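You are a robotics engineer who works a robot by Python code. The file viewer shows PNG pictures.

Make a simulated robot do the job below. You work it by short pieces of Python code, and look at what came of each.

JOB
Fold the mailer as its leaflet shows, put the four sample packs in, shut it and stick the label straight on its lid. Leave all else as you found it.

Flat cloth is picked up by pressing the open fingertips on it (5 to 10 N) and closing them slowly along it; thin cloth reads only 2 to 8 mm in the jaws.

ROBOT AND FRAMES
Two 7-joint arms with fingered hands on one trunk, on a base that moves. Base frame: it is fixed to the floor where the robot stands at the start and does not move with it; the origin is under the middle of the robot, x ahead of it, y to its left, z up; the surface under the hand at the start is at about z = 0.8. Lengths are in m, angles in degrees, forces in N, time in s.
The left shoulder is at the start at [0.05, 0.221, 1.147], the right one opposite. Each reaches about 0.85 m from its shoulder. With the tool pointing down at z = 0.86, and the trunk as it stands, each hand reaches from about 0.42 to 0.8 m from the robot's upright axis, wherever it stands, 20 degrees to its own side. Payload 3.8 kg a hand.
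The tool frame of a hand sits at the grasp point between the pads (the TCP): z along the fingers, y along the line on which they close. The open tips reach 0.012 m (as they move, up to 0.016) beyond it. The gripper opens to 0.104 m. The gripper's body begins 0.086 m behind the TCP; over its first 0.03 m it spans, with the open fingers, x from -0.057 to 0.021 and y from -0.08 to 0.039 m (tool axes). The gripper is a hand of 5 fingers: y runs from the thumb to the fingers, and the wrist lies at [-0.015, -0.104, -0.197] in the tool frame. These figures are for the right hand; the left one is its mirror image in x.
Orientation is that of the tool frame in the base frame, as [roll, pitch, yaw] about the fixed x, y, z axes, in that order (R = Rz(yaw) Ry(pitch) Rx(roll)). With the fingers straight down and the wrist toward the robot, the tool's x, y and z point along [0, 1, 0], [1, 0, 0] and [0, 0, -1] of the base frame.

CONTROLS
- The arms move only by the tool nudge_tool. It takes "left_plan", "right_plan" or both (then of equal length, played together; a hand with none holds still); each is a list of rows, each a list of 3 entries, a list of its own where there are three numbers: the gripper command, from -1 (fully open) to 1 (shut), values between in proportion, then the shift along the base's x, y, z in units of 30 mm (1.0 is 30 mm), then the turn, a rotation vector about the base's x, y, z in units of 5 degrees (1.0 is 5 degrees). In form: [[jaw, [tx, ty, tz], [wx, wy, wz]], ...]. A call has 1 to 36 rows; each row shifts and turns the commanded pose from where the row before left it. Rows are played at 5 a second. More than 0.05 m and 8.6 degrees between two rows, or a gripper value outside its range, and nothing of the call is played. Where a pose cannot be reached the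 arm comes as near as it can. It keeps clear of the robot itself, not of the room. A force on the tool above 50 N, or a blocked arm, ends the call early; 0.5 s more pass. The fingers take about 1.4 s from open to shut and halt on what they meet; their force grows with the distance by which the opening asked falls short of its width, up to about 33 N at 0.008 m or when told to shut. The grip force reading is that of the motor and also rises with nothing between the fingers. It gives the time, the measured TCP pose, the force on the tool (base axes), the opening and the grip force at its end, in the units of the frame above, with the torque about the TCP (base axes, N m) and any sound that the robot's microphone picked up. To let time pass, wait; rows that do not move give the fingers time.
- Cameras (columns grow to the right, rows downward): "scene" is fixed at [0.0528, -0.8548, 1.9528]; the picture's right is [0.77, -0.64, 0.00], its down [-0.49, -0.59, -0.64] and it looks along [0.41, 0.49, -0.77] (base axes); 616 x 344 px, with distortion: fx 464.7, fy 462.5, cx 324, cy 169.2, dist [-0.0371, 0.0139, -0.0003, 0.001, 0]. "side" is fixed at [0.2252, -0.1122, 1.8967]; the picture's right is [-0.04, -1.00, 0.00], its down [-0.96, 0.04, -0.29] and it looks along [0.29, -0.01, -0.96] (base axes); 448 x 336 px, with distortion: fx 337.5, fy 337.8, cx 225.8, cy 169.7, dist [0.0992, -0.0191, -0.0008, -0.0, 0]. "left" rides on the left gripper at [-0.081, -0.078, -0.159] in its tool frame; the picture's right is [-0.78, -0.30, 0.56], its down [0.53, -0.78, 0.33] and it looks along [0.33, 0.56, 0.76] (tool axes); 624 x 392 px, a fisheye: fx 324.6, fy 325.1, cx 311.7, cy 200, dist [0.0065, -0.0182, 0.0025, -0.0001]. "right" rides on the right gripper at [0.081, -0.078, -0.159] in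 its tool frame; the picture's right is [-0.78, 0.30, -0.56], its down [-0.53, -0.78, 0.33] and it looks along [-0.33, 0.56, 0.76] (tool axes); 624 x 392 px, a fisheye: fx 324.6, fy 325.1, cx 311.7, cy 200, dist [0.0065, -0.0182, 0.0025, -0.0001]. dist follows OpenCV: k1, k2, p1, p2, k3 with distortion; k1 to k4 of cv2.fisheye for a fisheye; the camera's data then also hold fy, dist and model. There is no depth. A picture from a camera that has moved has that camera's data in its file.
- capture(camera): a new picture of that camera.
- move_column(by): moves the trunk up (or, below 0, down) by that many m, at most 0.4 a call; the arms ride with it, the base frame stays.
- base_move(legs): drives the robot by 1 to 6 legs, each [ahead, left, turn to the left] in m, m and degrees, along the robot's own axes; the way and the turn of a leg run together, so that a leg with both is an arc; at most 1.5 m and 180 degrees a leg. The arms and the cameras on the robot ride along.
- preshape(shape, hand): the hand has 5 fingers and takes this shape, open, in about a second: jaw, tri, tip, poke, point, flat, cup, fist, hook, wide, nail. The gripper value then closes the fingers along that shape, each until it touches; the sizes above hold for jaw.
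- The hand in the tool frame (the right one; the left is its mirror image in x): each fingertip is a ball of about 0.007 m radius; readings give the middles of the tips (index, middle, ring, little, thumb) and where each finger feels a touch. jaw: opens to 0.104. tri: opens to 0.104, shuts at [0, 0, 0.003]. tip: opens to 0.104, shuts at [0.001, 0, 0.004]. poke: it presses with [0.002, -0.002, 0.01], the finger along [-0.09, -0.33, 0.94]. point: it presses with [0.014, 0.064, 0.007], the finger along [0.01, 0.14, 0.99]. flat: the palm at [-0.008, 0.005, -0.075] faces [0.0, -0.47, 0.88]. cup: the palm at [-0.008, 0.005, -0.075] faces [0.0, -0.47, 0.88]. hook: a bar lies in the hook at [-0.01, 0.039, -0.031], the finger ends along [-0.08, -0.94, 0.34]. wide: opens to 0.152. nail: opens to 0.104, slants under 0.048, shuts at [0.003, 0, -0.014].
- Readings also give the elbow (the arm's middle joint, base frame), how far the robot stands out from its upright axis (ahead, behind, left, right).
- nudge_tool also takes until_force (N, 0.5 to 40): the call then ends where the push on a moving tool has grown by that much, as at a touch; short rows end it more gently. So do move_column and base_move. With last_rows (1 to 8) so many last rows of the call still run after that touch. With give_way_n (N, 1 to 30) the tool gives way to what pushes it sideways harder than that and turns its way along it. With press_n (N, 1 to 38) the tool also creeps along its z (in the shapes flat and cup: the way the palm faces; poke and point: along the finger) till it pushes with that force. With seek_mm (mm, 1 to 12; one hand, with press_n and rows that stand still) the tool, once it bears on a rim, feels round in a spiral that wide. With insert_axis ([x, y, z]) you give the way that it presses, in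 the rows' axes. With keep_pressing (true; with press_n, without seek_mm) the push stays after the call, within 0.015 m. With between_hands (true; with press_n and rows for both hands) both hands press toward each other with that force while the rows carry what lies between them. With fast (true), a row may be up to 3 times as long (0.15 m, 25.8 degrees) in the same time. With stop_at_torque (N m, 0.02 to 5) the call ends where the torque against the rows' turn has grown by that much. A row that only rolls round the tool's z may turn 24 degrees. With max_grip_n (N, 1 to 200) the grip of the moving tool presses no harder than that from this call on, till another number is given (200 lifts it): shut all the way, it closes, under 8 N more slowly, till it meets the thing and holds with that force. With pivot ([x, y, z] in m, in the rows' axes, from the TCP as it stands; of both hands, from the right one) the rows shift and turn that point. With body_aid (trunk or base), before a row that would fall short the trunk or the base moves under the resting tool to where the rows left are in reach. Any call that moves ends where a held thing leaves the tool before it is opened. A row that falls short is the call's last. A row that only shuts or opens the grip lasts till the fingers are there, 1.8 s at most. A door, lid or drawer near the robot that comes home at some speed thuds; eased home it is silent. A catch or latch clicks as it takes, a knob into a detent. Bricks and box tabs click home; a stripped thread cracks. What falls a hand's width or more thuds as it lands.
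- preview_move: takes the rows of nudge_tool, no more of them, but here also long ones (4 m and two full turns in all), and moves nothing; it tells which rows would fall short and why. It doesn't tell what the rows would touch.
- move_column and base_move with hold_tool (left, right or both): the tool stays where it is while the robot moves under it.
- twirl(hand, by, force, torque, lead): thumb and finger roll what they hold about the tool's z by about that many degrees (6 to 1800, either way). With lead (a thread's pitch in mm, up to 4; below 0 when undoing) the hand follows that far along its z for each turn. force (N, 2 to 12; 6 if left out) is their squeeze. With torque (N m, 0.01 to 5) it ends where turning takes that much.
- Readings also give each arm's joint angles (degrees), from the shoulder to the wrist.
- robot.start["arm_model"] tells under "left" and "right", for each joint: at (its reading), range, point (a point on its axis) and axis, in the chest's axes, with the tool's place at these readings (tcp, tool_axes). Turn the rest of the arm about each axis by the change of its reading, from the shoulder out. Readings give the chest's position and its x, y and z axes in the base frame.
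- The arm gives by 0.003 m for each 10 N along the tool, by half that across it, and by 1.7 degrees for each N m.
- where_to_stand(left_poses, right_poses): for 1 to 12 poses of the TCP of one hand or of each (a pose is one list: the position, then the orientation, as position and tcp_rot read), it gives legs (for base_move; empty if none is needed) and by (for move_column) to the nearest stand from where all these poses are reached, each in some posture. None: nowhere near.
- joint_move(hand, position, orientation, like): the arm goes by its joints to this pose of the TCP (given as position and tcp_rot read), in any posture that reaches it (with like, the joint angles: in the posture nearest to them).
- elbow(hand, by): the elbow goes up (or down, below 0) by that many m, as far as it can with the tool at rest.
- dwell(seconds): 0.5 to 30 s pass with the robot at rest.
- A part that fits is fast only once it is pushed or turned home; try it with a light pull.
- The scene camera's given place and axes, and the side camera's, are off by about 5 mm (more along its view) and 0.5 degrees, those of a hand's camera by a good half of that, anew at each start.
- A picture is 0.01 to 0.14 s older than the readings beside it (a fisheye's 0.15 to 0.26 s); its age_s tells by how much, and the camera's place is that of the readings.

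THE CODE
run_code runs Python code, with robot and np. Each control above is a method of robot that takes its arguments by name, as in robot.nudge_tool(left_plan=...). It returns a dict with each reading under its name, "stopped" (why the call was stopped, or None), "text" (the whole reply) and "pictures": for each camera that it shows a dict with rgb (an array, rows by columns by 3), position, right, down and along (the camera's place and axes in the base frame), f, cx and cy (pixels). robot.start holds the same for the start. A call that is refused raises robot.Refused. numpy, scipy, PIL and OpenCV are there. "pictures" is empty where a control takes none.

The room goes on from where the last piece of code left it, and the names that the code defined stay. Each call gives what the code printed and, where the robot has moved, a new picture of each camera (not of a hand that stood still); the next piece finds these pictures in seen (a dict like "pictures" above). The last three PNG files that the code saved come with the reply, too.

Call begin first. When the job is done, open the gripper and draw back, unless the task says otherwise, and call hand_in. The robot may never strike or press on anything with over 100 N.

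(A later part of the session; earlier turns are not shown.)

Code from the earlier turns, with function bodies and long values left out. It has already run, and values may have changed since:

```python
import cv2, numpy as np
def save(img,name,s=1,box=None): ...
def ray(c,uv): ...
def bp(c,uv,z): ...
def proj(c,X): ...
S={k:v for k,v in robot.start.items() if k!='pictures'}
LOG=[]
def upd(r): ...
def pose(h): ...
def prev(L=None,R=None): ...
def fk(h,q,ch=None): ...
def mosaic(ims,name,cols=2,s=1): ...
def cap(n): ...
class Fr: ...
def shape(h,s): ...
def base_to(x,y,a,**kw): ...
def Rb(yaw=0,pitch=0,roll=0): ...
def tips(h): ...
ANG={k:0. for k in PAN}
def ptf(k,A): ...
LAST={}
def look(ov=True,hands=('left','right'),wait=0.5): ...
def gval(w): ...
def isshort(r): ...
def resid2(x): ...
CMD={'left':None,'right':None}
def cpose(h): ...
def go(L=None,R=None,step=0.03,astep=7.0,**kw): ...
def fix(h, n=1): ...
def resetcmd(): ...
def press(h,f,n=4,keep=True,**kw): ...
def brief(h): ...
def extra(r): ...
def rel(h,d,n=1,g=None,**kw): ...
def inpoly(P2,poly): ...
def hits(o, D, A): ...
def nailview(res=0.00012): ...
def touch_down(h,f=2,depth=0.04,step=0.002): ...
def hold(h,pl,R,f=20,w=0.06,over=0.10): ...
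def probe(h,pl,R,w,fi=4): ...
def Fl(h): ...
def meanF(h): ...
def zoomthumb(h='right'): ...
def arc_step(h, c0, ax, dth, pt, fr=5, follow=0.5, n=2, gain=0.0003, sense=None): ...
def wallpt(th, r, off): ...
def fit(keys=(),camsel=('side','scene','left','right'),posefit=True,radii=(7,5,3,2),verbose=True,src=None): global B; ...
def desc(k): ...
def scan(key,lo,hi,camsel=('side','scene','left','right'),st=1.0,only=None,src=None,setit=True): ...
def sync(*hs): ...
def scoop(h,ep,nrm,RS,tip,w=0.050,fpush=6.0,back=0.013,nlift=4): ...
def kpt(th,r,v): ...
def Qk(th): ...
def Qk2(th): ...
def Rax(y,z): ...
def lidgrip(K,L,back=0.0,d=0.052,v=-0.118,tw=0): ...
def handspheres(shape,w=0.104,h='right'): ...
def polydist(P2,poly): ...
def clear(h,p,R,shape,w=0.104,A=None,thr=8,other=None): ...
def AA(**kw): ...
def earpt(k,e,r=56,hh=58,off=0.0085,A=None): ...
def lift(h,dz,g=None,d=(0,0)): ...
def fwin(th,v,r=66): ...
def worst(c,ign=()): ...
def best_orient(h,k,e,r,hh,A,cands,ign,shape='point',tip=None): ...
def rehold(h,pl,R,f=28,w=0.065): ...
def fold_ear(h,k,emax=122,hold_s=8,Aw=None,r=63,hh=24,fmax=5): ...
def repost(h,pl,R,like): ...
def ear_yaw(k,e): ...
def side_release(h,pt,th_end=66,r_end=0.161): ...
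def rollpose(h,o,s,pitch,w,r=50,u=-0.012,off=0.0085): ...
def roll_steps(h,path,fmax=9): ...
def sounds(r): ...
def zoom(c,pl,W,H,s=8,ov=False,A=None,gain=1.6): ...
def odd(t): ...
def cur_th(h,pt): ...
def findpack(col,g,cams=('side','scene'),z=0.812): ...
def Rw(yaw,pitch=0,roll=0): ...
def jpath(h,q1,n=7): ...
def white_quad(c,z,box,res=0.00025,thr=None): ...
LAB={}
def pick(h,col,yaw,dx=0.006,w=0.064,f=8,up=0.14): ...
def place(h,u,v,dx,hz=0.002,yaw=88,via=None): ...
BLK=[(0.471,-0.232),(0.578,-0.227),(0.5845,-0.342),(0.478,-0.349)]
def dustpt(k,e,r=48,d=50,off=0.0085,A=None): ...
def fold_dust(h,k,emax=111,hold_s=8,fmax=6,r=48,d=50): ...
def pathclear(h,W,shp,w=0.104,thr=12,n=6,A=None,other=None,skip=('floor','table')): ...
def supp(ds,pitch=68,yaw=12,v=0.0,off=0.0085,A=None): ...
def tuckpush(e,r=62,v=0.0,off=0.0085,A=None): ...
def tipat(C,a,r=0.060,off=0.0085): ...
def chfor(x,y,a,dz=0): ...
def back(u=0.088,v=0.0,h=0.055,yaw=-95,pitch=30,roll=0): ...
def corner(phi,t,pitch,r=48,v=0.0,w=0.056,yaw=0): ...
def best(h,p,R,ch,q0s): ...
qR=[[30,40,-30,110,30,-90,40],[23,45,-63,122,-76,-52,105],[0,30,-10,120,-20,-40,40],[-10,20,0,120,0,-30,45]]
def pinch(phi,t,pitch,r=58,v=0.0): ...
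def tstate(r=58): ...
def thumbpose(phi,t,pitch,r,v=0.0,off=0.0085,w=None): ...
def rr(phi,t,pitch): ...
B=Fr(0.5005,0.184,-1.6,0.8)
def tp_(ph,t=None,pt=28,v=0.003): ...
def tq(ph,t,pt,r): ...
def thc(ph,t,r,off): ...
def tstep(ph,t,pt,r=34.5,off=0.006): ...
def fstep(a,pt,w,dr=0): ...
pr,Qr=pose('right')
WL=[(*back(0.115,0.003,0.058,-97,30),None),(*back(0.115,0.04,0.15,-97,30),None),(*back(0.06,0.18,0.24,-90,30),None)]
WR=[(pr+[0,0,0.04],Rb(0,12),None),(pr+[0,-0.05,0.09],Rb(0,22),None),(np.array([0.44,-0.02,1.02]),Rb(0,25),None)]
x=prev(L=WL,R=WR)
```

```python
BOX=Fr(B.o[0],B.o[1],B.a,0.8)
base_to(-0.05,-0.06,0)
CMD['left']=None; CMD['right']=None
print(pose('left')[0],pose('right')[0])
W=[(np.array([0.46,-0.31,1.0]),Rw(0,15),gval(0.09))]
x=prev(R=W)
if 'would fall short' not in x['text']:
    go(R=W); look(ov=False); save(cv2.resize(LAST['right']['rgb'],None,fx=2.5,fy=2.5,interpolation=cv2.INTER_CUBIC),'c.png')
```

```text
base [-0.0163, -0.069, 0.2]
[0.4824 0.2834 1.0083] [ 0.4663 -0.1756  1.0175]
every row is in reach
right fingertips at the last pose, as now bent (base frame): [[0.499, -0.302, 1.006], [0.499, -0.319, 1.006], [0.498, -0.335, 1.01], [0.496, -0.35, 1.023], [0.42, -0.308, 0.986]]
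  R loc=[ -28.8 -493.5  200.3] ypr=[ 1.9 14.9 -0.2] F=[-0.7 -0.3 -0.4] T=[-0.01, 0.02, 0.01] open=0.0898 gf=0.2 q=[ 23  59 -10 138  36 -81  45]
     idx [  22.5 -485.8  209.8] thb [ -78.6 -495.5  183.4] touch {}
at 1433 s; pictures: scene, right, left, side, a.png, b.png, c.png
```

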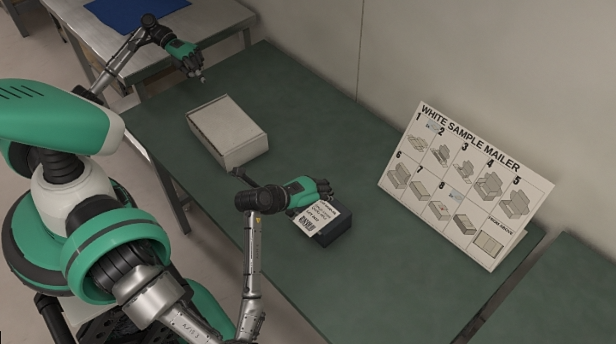

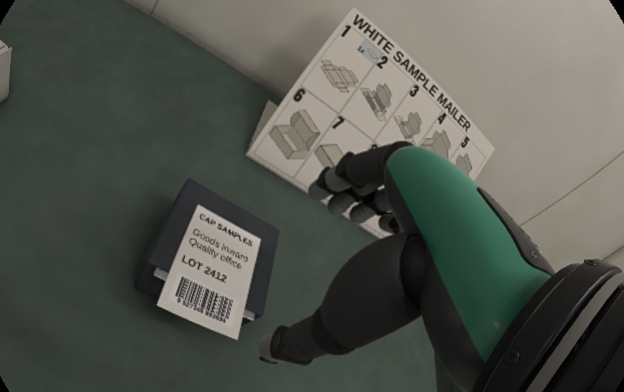

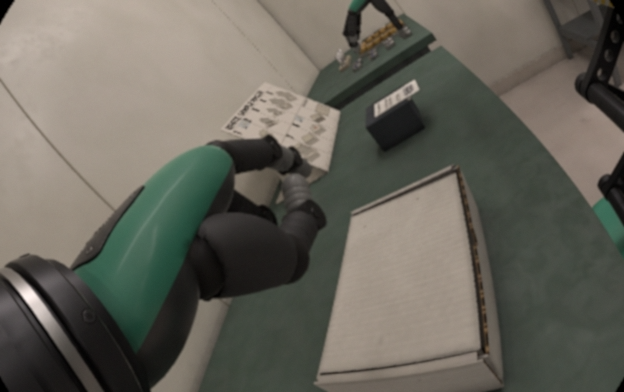

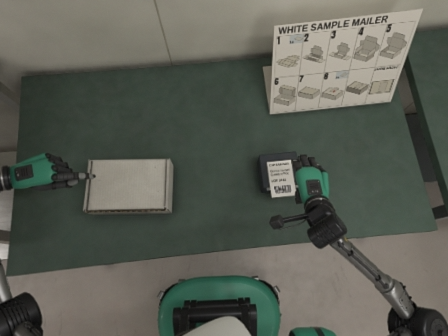

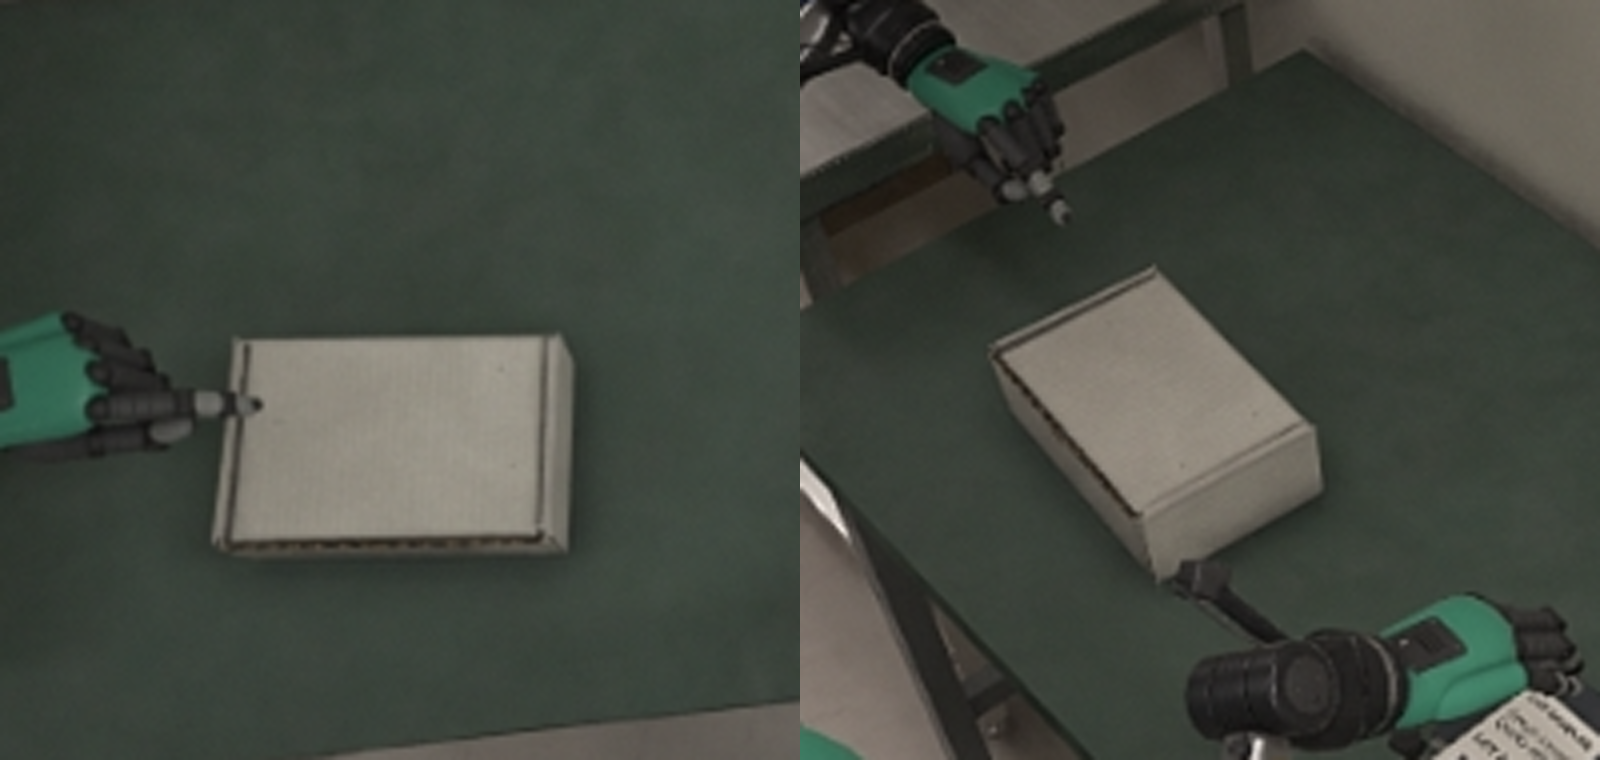

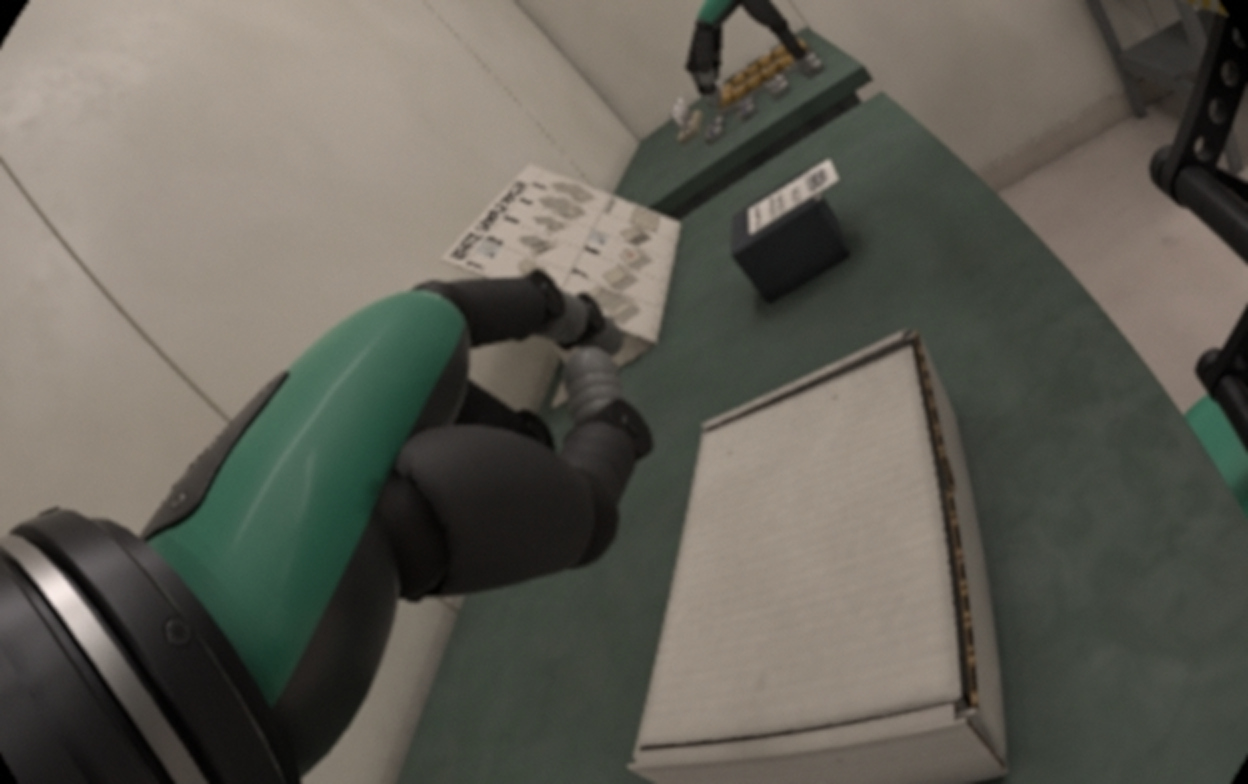

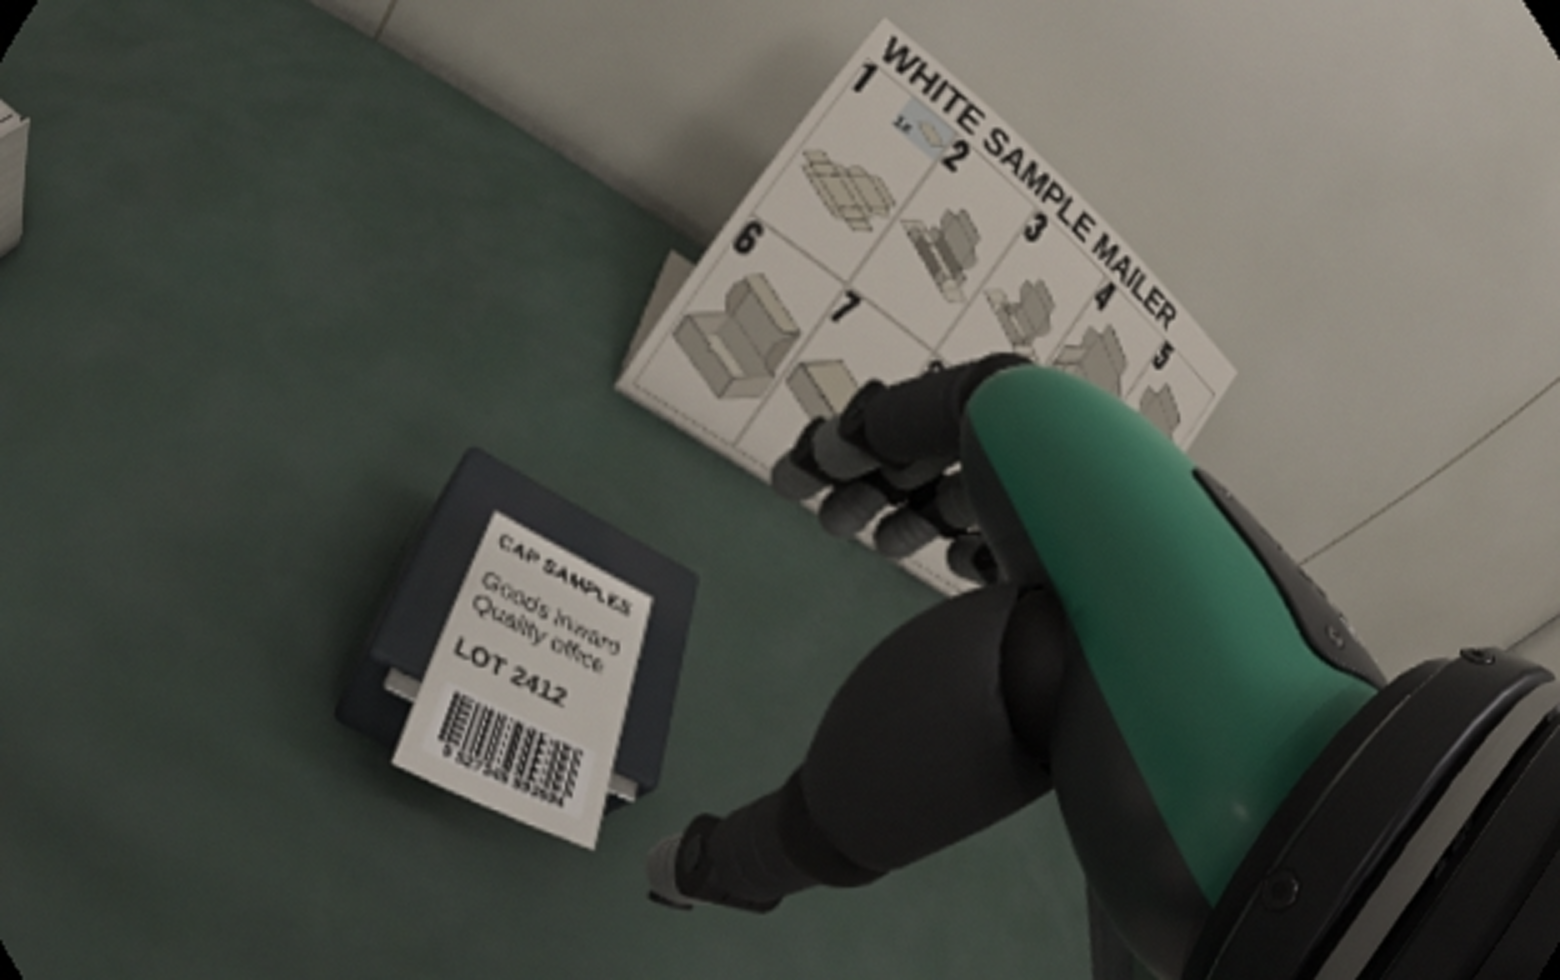

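```python
W=[(np.array([0.52,-0.50,1.0]),Rw(0,15),gval(0.03)),(np.array([0.65,-0.66,0.94]),Rw(-5,15),None)]
x=prev(R=W)
LF=[]
if 'would fall short' not in x['text']:
    go(R=W); upd(robot.dwell(seconds=0.6)); LF.append(cap('right'))
    for d in([0,0.004,0],[0,0,0.004],[0,-0.003,0.002]):
        rel('right',d,quiet=True); upd(robot.dwell(seconds=0.6)); LF.append(cap('right'))
    save(cv2.resize(LF[0]['rgb'],None,fx=2.5,fy=2.5,interpolation=cv2.INTER_CUBIC),'c.png')
```

```text
every row is in reach
right fingertips at the last pose, as now bent (base frame): [[0.703, -0.658, 0.949], [0.7, -0.675, 0.948], [0.699, -0.691, 0.953], [0.69, -0.705, 0.966], [0.601, -0.654, 0.922]]
  R loc=[ 171.1 -836.6  140.2] ypr=[-3.6 15.5 -0.1] F=[ 0.8 -0.7  0.6] T=[0.02, -0.01, 0.0] open=0.0293 gf=0.1 q=[ 61  48 -15  44  60 -51 -25]
     idx [ 193.7 -832.3  142.4] thb [ 149.6 -835.   131.2] touch {}
at 1441 s; pictures: scene, right, side, c.png
```

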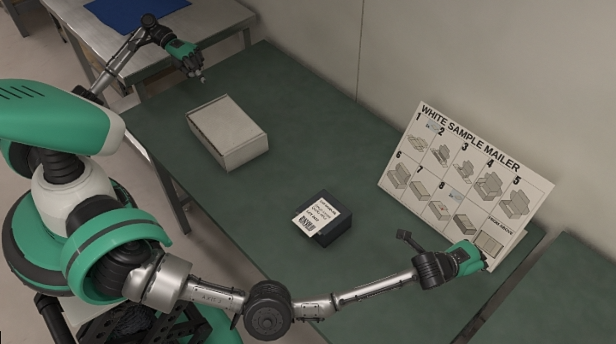

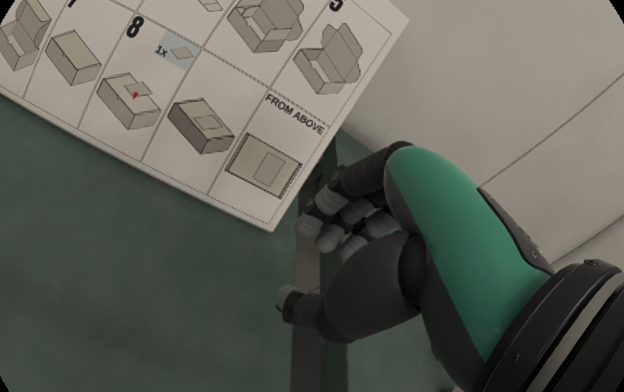

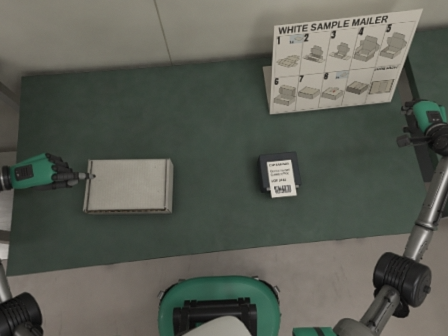

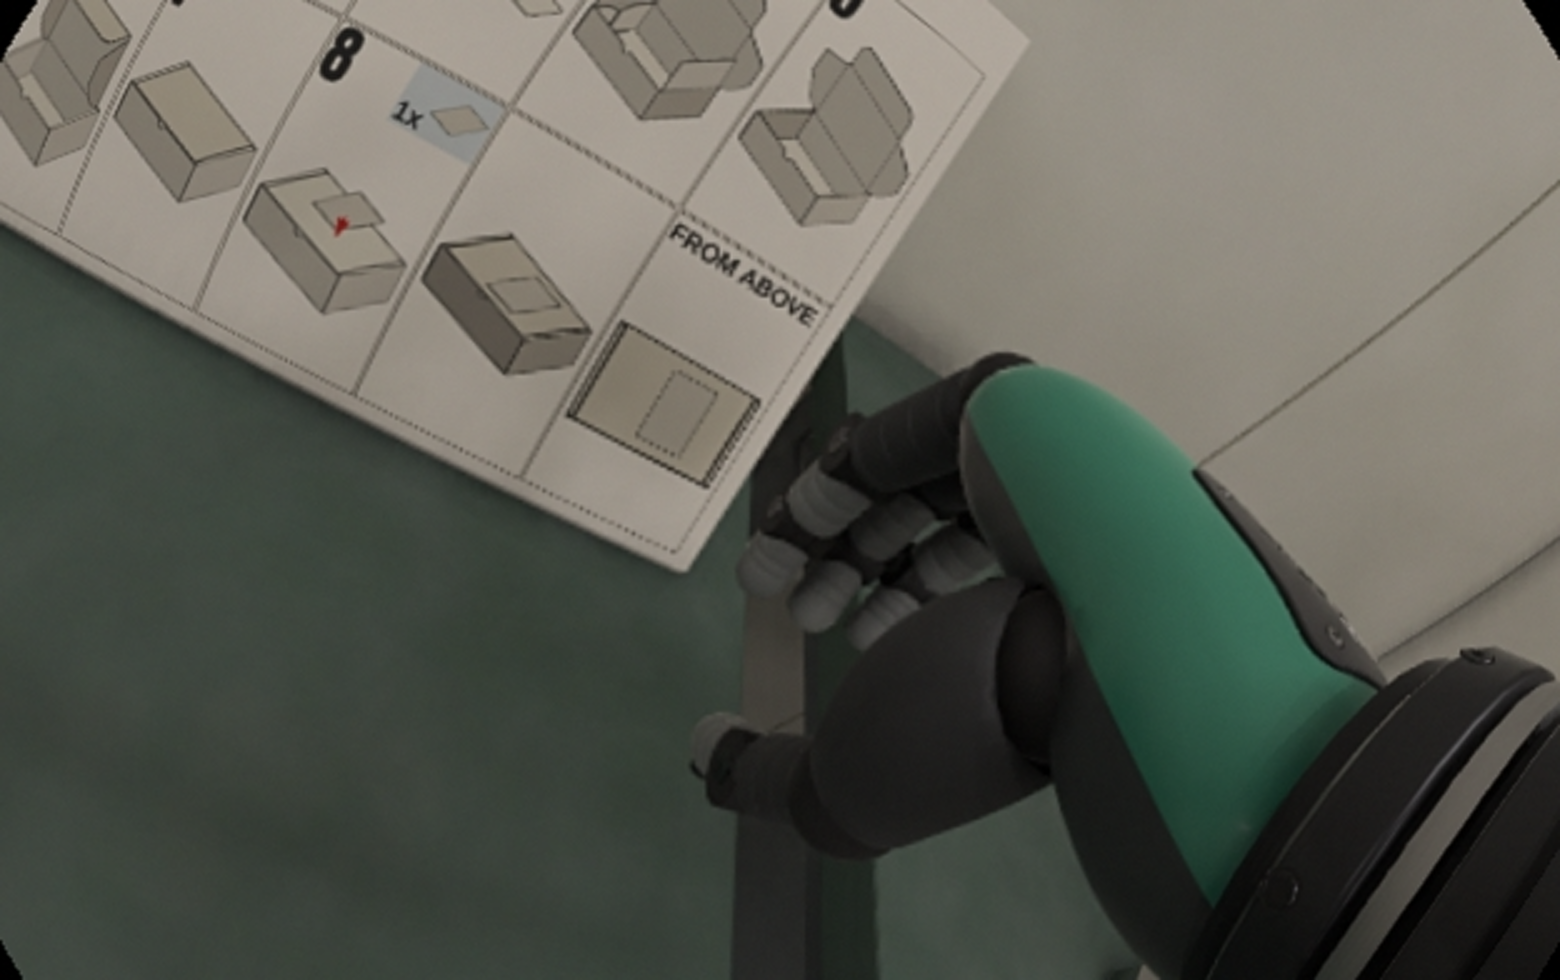

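```python
c=LF[0]
def norm2(c,uv):
    D=ray(c,np.array(uv,float)); return np.c_[D@c['right'],D@c['down']]/(D@c['along'])[:,None]
cor=np.array([[622,320],[761,401],[708,489],[566,415]])/2.5-0.3   # back-left, back-right, front-right, front-left
dst=np.array([[-126,80],[126,80],[126,-80],[-126,-80]],float)
Hm=cv2.getPerspectiveTransform(dst.astype(np.float32),norm2(c,cor).astype(np.float32))
xs=np.arange(-150,150,0.25); ys=np.arange(105,-105,-0.25); XX,YY=np.meshgrid(xs,ys)
P=np.stack([XX.ravel(),YY.ravel(),np.ones(XX.size)]); q=Hm@P; q=q[:2]/q[2]
D=q[0][:,None]*c['right']+q[1][:,None]*c['down']+c['along']
acc=[]
for k in LF:
    uv=proj(k,c['position']+D*0.27/np.linalg.norm(D,axis=1,keepdims=True)).astype(np.float32)
    acc.append(cv2.remap(k['rgb'],uv[:,0].reshape(XX.shape),uv[:,1].reshape(XX.shape),cv2.INTER_CUBIC).astype(np.float32))
ref=acc[0][...,1]; out=[acc[0]]
for a in acc[1:]:
    Wm=np.eye(3,dtype=np.float32)
    try:
        _,Wm=cv2.findTransformECC(cv2.GaussianBlur(ref,(0,0),8),cv2.GaussianBlur(a[...,1],(0,0),8),Wm,cv2.MOTION_HOMOGRAPHY,(3,200,1e-6),None,5)
        out.append(cv2.warpPerspective(a,Wm,ref.shape[::-1],flags=cv2.INTER_CUBIC+cv2.WARP_INVERSE_MAP))
    except Exception as e: print(e)
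im=np.mean(out,0); save(np.clip((im-50)*2.2,0,255).astype(np.uint8),'a.png')
g=im[...,1]; px=g[np.abs(ys)<40].mean(0); py=g[:,(xs>-5)&(xs<45)].mean(1)
from scipy.signal import find_peaks
print('x',xs[find_peaks(-px,prominence=2)[0]],'y',ys[find_peaks(-py,prominence=2)[0]])
```

```text
x [-146.25 -143.5  -140.75 -125.5  -116.5   -98.25  -18.5    57.25  113.75  138.    145.25] y [104.25 102.25  78.5   55.5  -18.25 -57.5  -78.25]
at 1441 s; pictures: a.png
```

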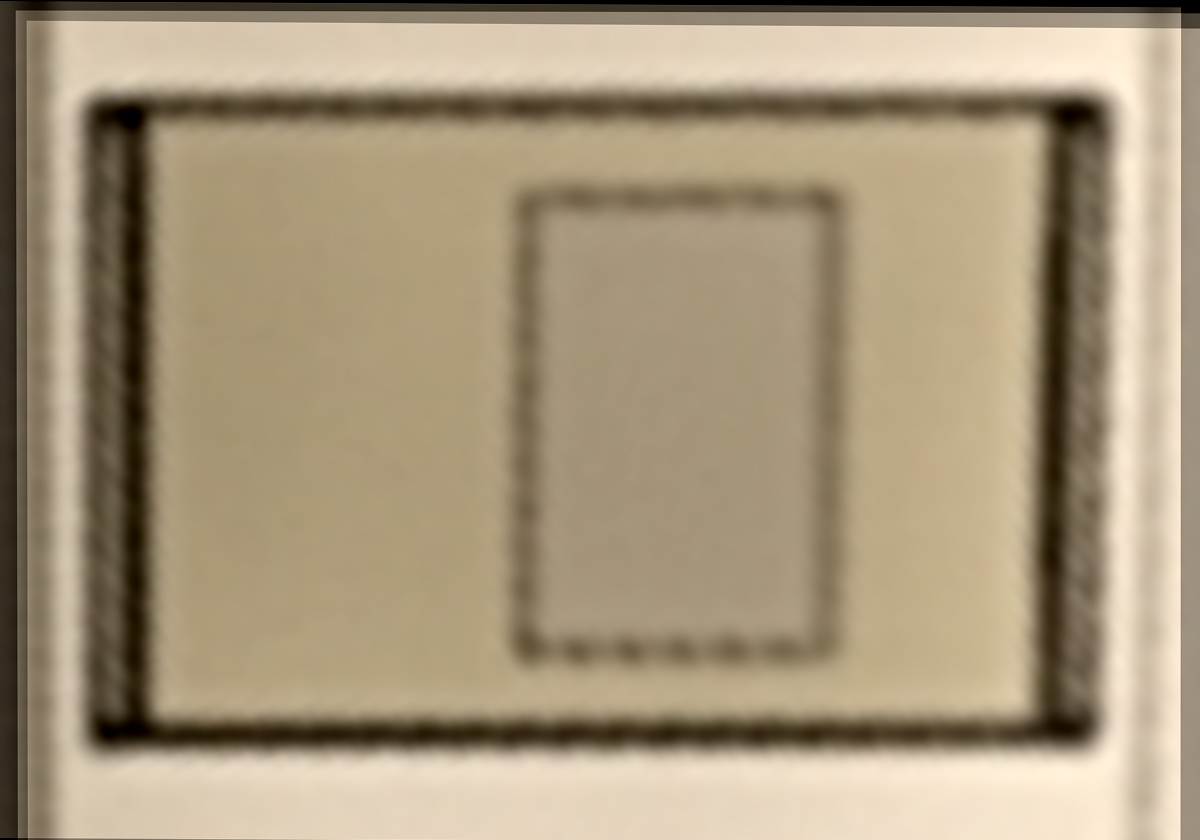

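```python
go(R=[(np.array([0.52,-0.50,1.0]),Rw(0,20),None),(np.array([0.47,-0.35,0.99]),Rw(3,35),None)])
shape('right','tri')
print(LAB,BLK)
LY=3.5
LF_=Fr(0.4417,-0.2949,LY,0.8755)   # frame at the middle of the label's near edge
def lp(u,h=0,pitch=70,v=0): return LF_.w([u,v,h]),Rw(LF_.a,pitch)
W=[(*lp(-0.035,0.06,55),gval(0.04)),(*lp(-0.03,0.008,70),None),(*lp(0.008,0,70),None)]
x=prev(R=W)
for pt in (60,70,80):
    b=best('right',*lp(0.008,0,pt),None,[S['right_joint angles']]+qR); print(pt,np.round(b[1]),round(b[2],4),np.round(fk('right',b[1])[2][[3,6]],2))
```

```text
R loc=[ -17.3 -531.   188.9] ypr=[ 4.4 35.1 -0.2] F=[ 0.  -0.7  0. ] T=[-0.03, 0.03, 0.04] open=0.0293 gf=0.0 q=[-10  44  13 141  20 -52  30]
     idx [   2.4 -523.7  198.4] thb [ -34.6 -532.   173.2] touch {}
right tri 0.1 [[0.008, 0.0581, 0.0024], [-0.0092, 0.058, 0.0038], [-0.0252, -0.0072, -0.0516], [-0.0364, -0.0085, -0.0579], [0.0001, -0.059, 0.0018]]
{'FL': array([ 0.5551, -0.2504,  0.8757]), 'FR': array([ 0.5598, -0.326 ,  0.8747]), 'NL': array([ 0.4394, -0.2564,  0.8758]), 'NR': array([ 0.444 , -0.3333,  0.8745])} [(0.471, -0.232), (0.578, -0.227), (0.5845, -0.342), (0.478, -0.349)]
right hand would fall short: row 1 (row 1: joint 4 at its end (1 is at the shoulder); short by 0.062 m and 13.0 degrees; another posture of the arm reaches the last pose; with body_aid the robot looks for a place from which the rows are in reach)
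right fingertips at the last pose, as now bent (base frame): [[0.473, -0.286, 0.929], [0.475, -0.303, 0.929], [0.401, -0.324, 0.887], [0.396, -0.335, 0.887], [0.433, -0.297, 0.82]]
60 [-25.   6.   3. 124. -21.   6.  28.] 0.0 [[-0.1  -0.32  0.9 ]
 [ 0.28 -0.32  0.89]]
70 [ -20.   36.  -15.  116. -117.  -37.  139.] 0.0 [[-0.06 -0.46  0.94]
 [ 0.28 -0.32  0.86]]
80 [  13.   59.  -60.  108. -100.  -74.  137.] 0.0 [[ 0.06 -0.53  0.99]
 [ 0.29 -0.32  0.83]]
at 1445 s; pictures: scene, right, side
```

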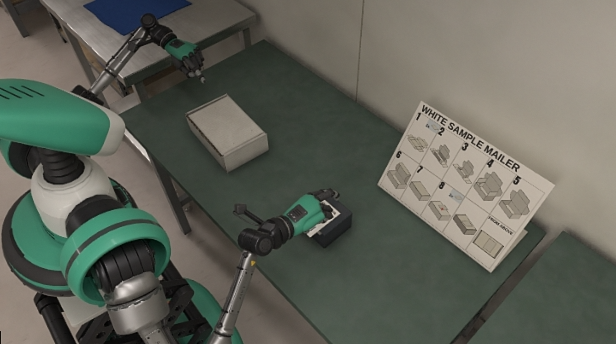

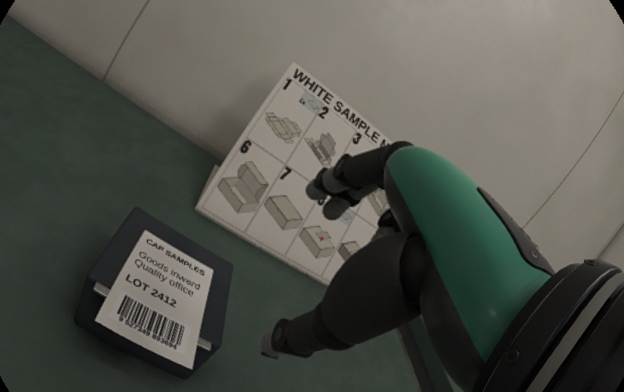

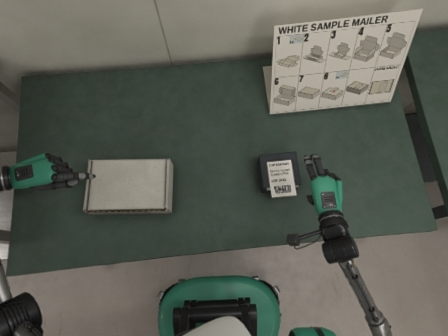

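```python
upd(robot.dwell(seconds=0.5)); LC=[cap('right')]
base_to(-0.135,0.0,0,hold_tool='right')
CMD['left']=None; CMD['right']=None
W=[(*lp(-0.035,0.06,55),gval(0.04)),(*lp(-0.03,0.008,70),None),(*lp(0.008,0,70),None)]
x=prev(R=W)
if 'would fall short' not in x['text']:
    go(R=W[:1],step=0.02); upd(robot.dwell(seconds=0.6)); LC.append(cap('right'))
    go(R=W[1:2],step=0.015); fix('right'); upd(robot.dwell(seconds=0.5)); LC.append(cap('right'))
    print(S['right_fingertips'])
    for k,nm in zip(LC[1:],('a.png','b.png')): save(cv2.resize(k['rgb'],None,fx=2.5,fy=2.5,interpolation=cv2.INTER_CUBIC),nm)
```

```text
base [-0.1374, -0.0028, 0.2]
every row is in reach
right fingertips at the last pose, as now bent (base frame): [[0.47, -0.285, 0.929], [0.473, -0.301, 0.929], [0.395, -0.322, 0.888], [0.39, -0.334, 0.889], [0.429, -0.295, 0.819]]
  R loc=[ -79.4 -483.8  135.1] ypr=[ 4.8 55.  -0. ] F=[ 0.4  0.4 -0.1] T=[-0.03, -0.02, -0.03] open=0.0406 gf=0.1 q=[ -9  27   7 121   6 -13  22]
     idx [ -63.6 -474.3  154.6] thb [ -92.9 -484.3  111.8] touch {}
  R loc=[ -77.7 -483.1   81.6] ypr=[ 5.3 70.2 -0. ] F=[-0.4 -0.4 -0.1] T=[0.02, -0.02, 0.03] open=0.0387 gf=0.0 q=[ -8  17   6 103   2  19  16]
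     idx [ -65.7 -474.1  105.8] thb [ -84.7 -483.7   54.2] touch {}
  R loc=[ -75.  -483.1   84.4] ypr=[ 5. 70.  0.] F=[0.1 0.7 0.3] T=[0.01, -0.02, 0.02] open=0.0387 gf=0.0 q=[ -8  16   6 104   2  18  16]
     idx [ -62.8 -474.2  108.5] thb [ -82.1 -483.7   57. ] touch {}
[[0.0078, 0.0271, 0.0039], [-0.0092, 0.0268, 0.0039], [-0.0253, -0.0066, -0.0557], [-0.0368, -0.0081, -0.0619], [0.0, -0.0282, 0.0027]]
at 1454 s; pictures: scene, right, left, side, a.png, b.png
```

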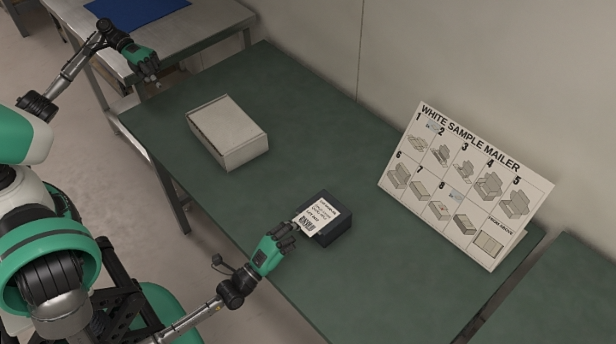

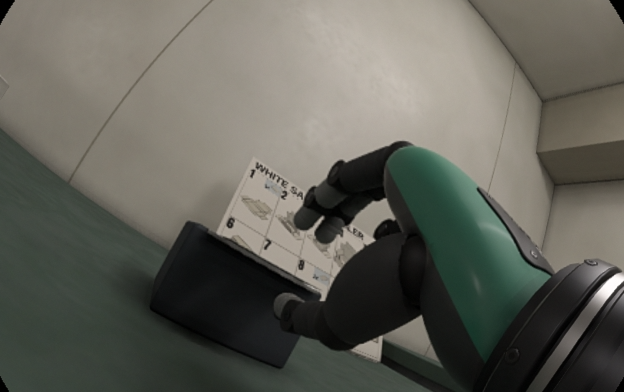

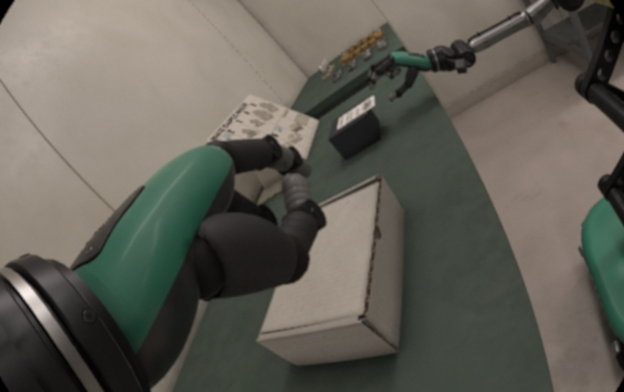

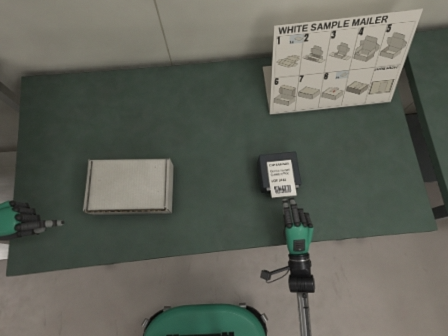

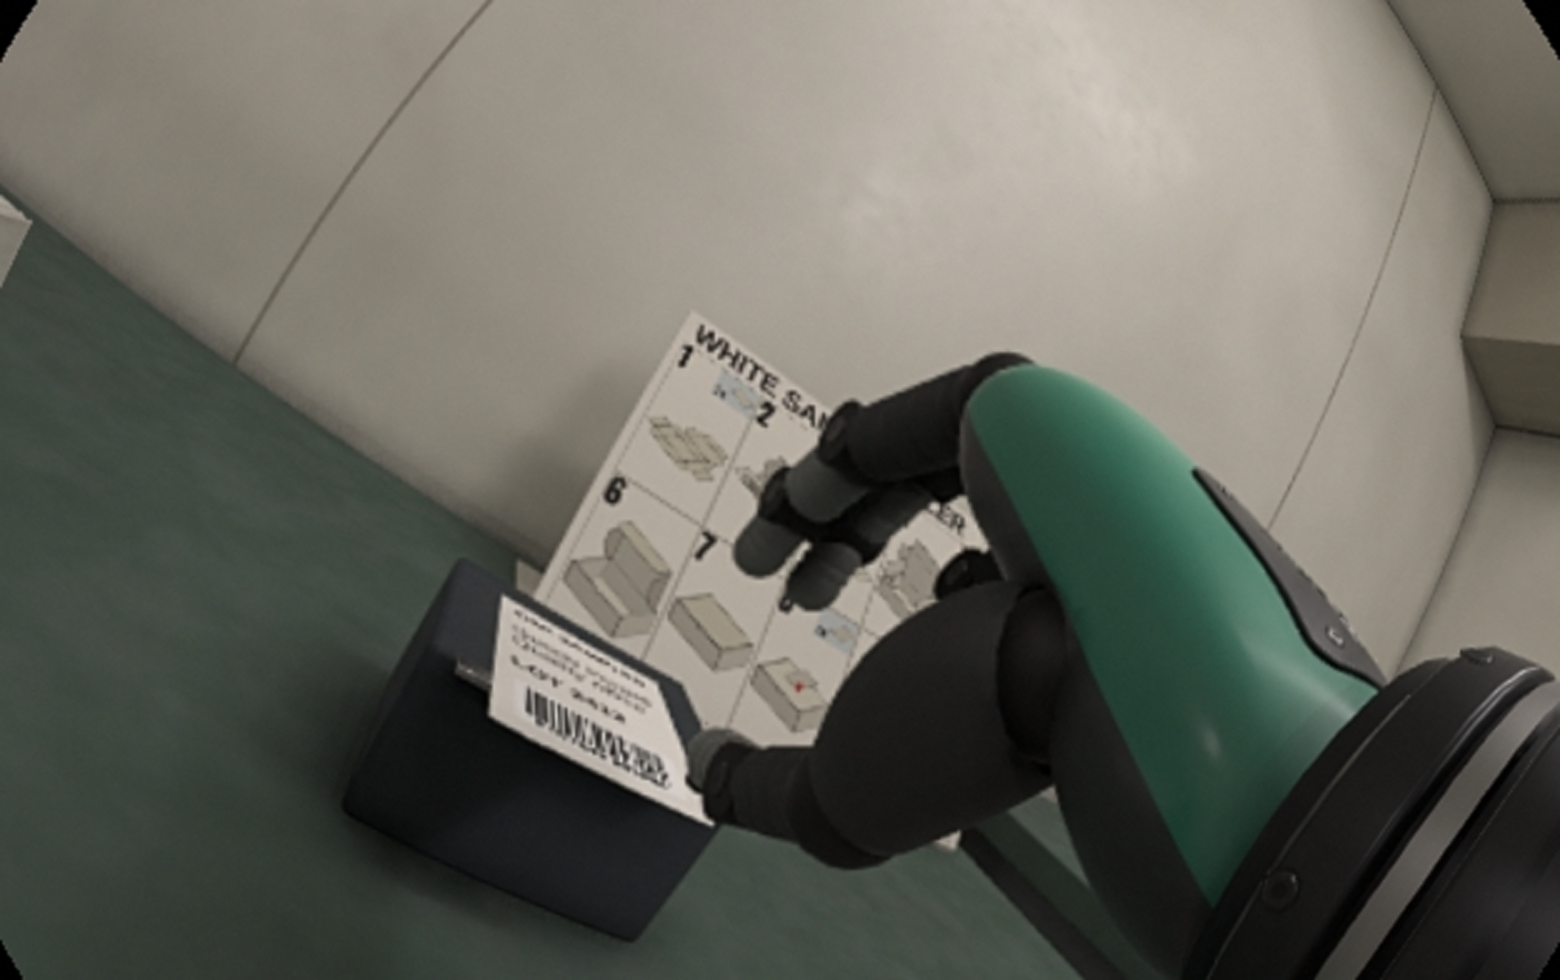

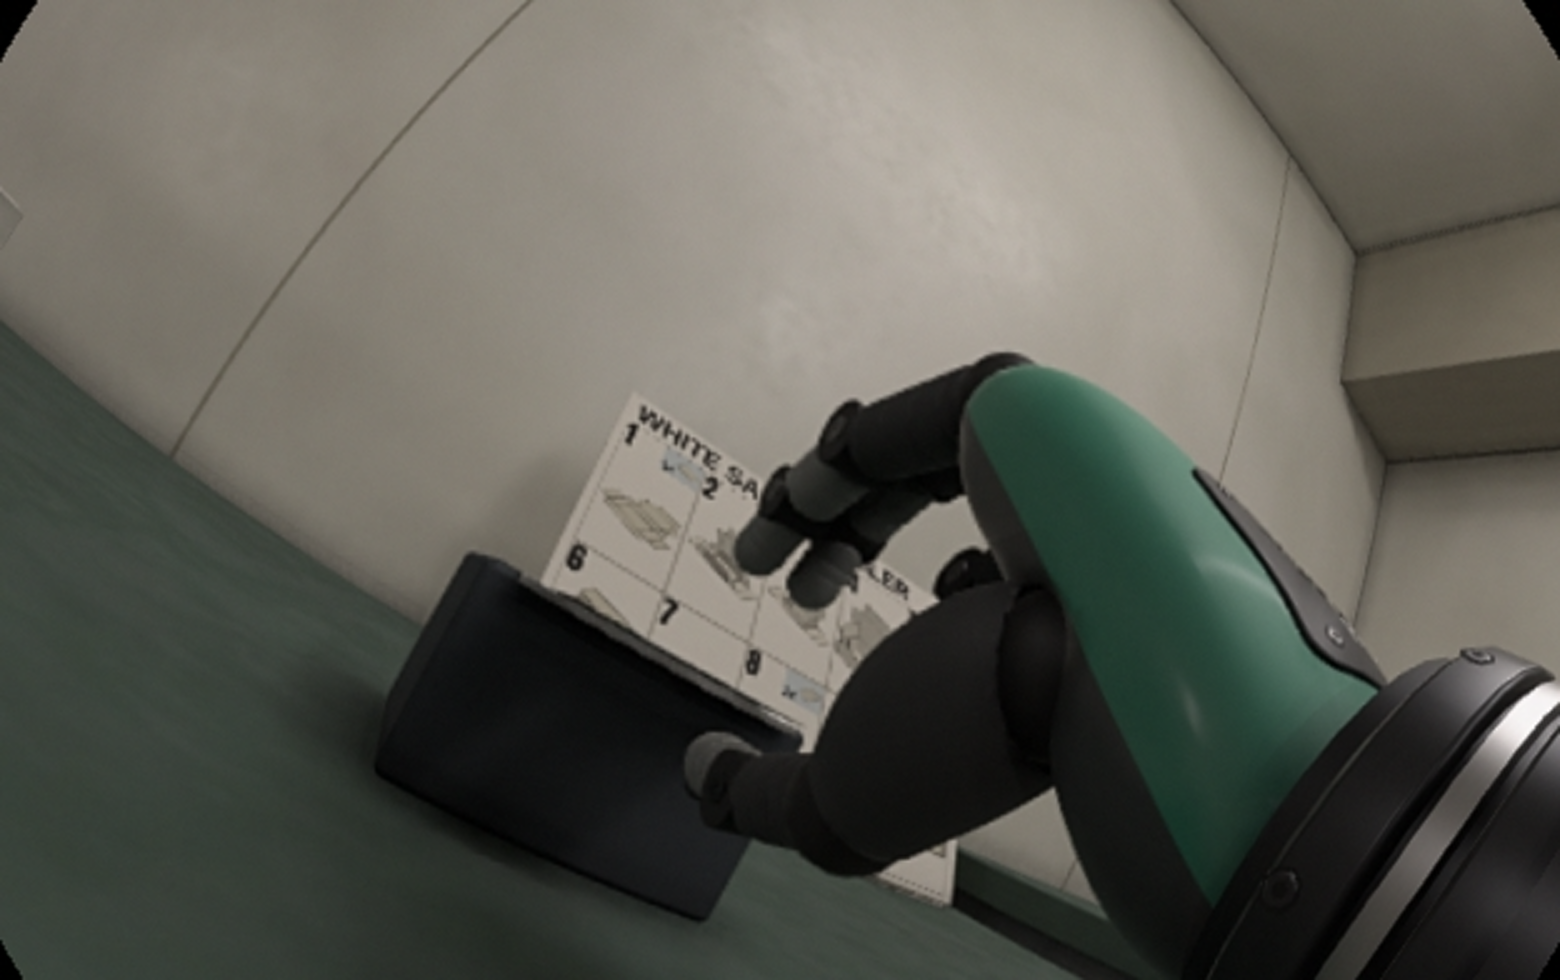

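```python
def drawlab(c,P,s=4,pad=40,gain=1.5,extra_pts=None):
    P=np.array(P); uv=proj(c,P); x0,y0=np.maximum((uv.min(0)-pad).astype(int),0); x1,y1=(uv.max(0)+pad).astype(int)
    im=np.clip(cv2.resize(c['rgb'][y0:y1,x0:x1],None,fx=s,fy=s,interpolation=cv2.INTER_CUBIC)*gain,0,255).astype(np.uint8)
    for i in range(len(P)):
        L=P[i]+np.linspace(0,1,15)[:,None]*(P[(i+1)%len(P)]-P[i]); q=((proj(c,L)-[x0,y0]+0.5)*s*16).astype(np.int32)
        cv2.polylines(im,[q],False,(255,0,0),1,cv2.LINE_AA,4)
    if extra_pts is not None:
        for q in (proj(c,np.array(extra_pts))-[x0,y0]+0.5)*s: cv2.circle(im,(int(q[0]),int(q[1])),3,(0,255,255),-1)
    return im
PL=[LAB[k] for k in('FL','FR','NR','NL')]
ims=[drawlab(k,PL,4,25) for k in LC]
mosaic(ims[:2],'a.png'); save(drawlab(LC[2],PL,8,25,2.0),'b.png')
for nm,u0,u1 in[('FL',(146,229),(503,594)),('FR',(213,268),(658,683)),('NL',(95,319),(488,716)),('NR',(194,368),(714,826))]:
    print(nm,np.round(bp(LC[0],u0,0.8755)[0],4),np.round(bp(LC[1],np.array(u1)/2.5-0.3,0.8755)[0],4))
print([np.round(k['position'],4) for k in LC])
```

```text
FL [ 0.5536 -0.2508  0.8755] [ 0.555  -0.2502  0.8755]
FR [ 0.5585 -0.3248  0.8755] [ 0.5586 -0.3264  0.8755]
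NL [ 0.4397 -0.257   0.8755] [ 0.4387 -0.2568  0.8755]
NR [ 0.4448 -0.3337  0.8755] [ 0.4438 -0.3323  0.8755]
[array([ 0.3125, -0.2755,  1.0728]), array([ 0.2321, -0.2313,  0.9646]), array([ 0.2341, -0.2293,  0.8666])]
at 1454 s; pictures: a.png, b.png
```

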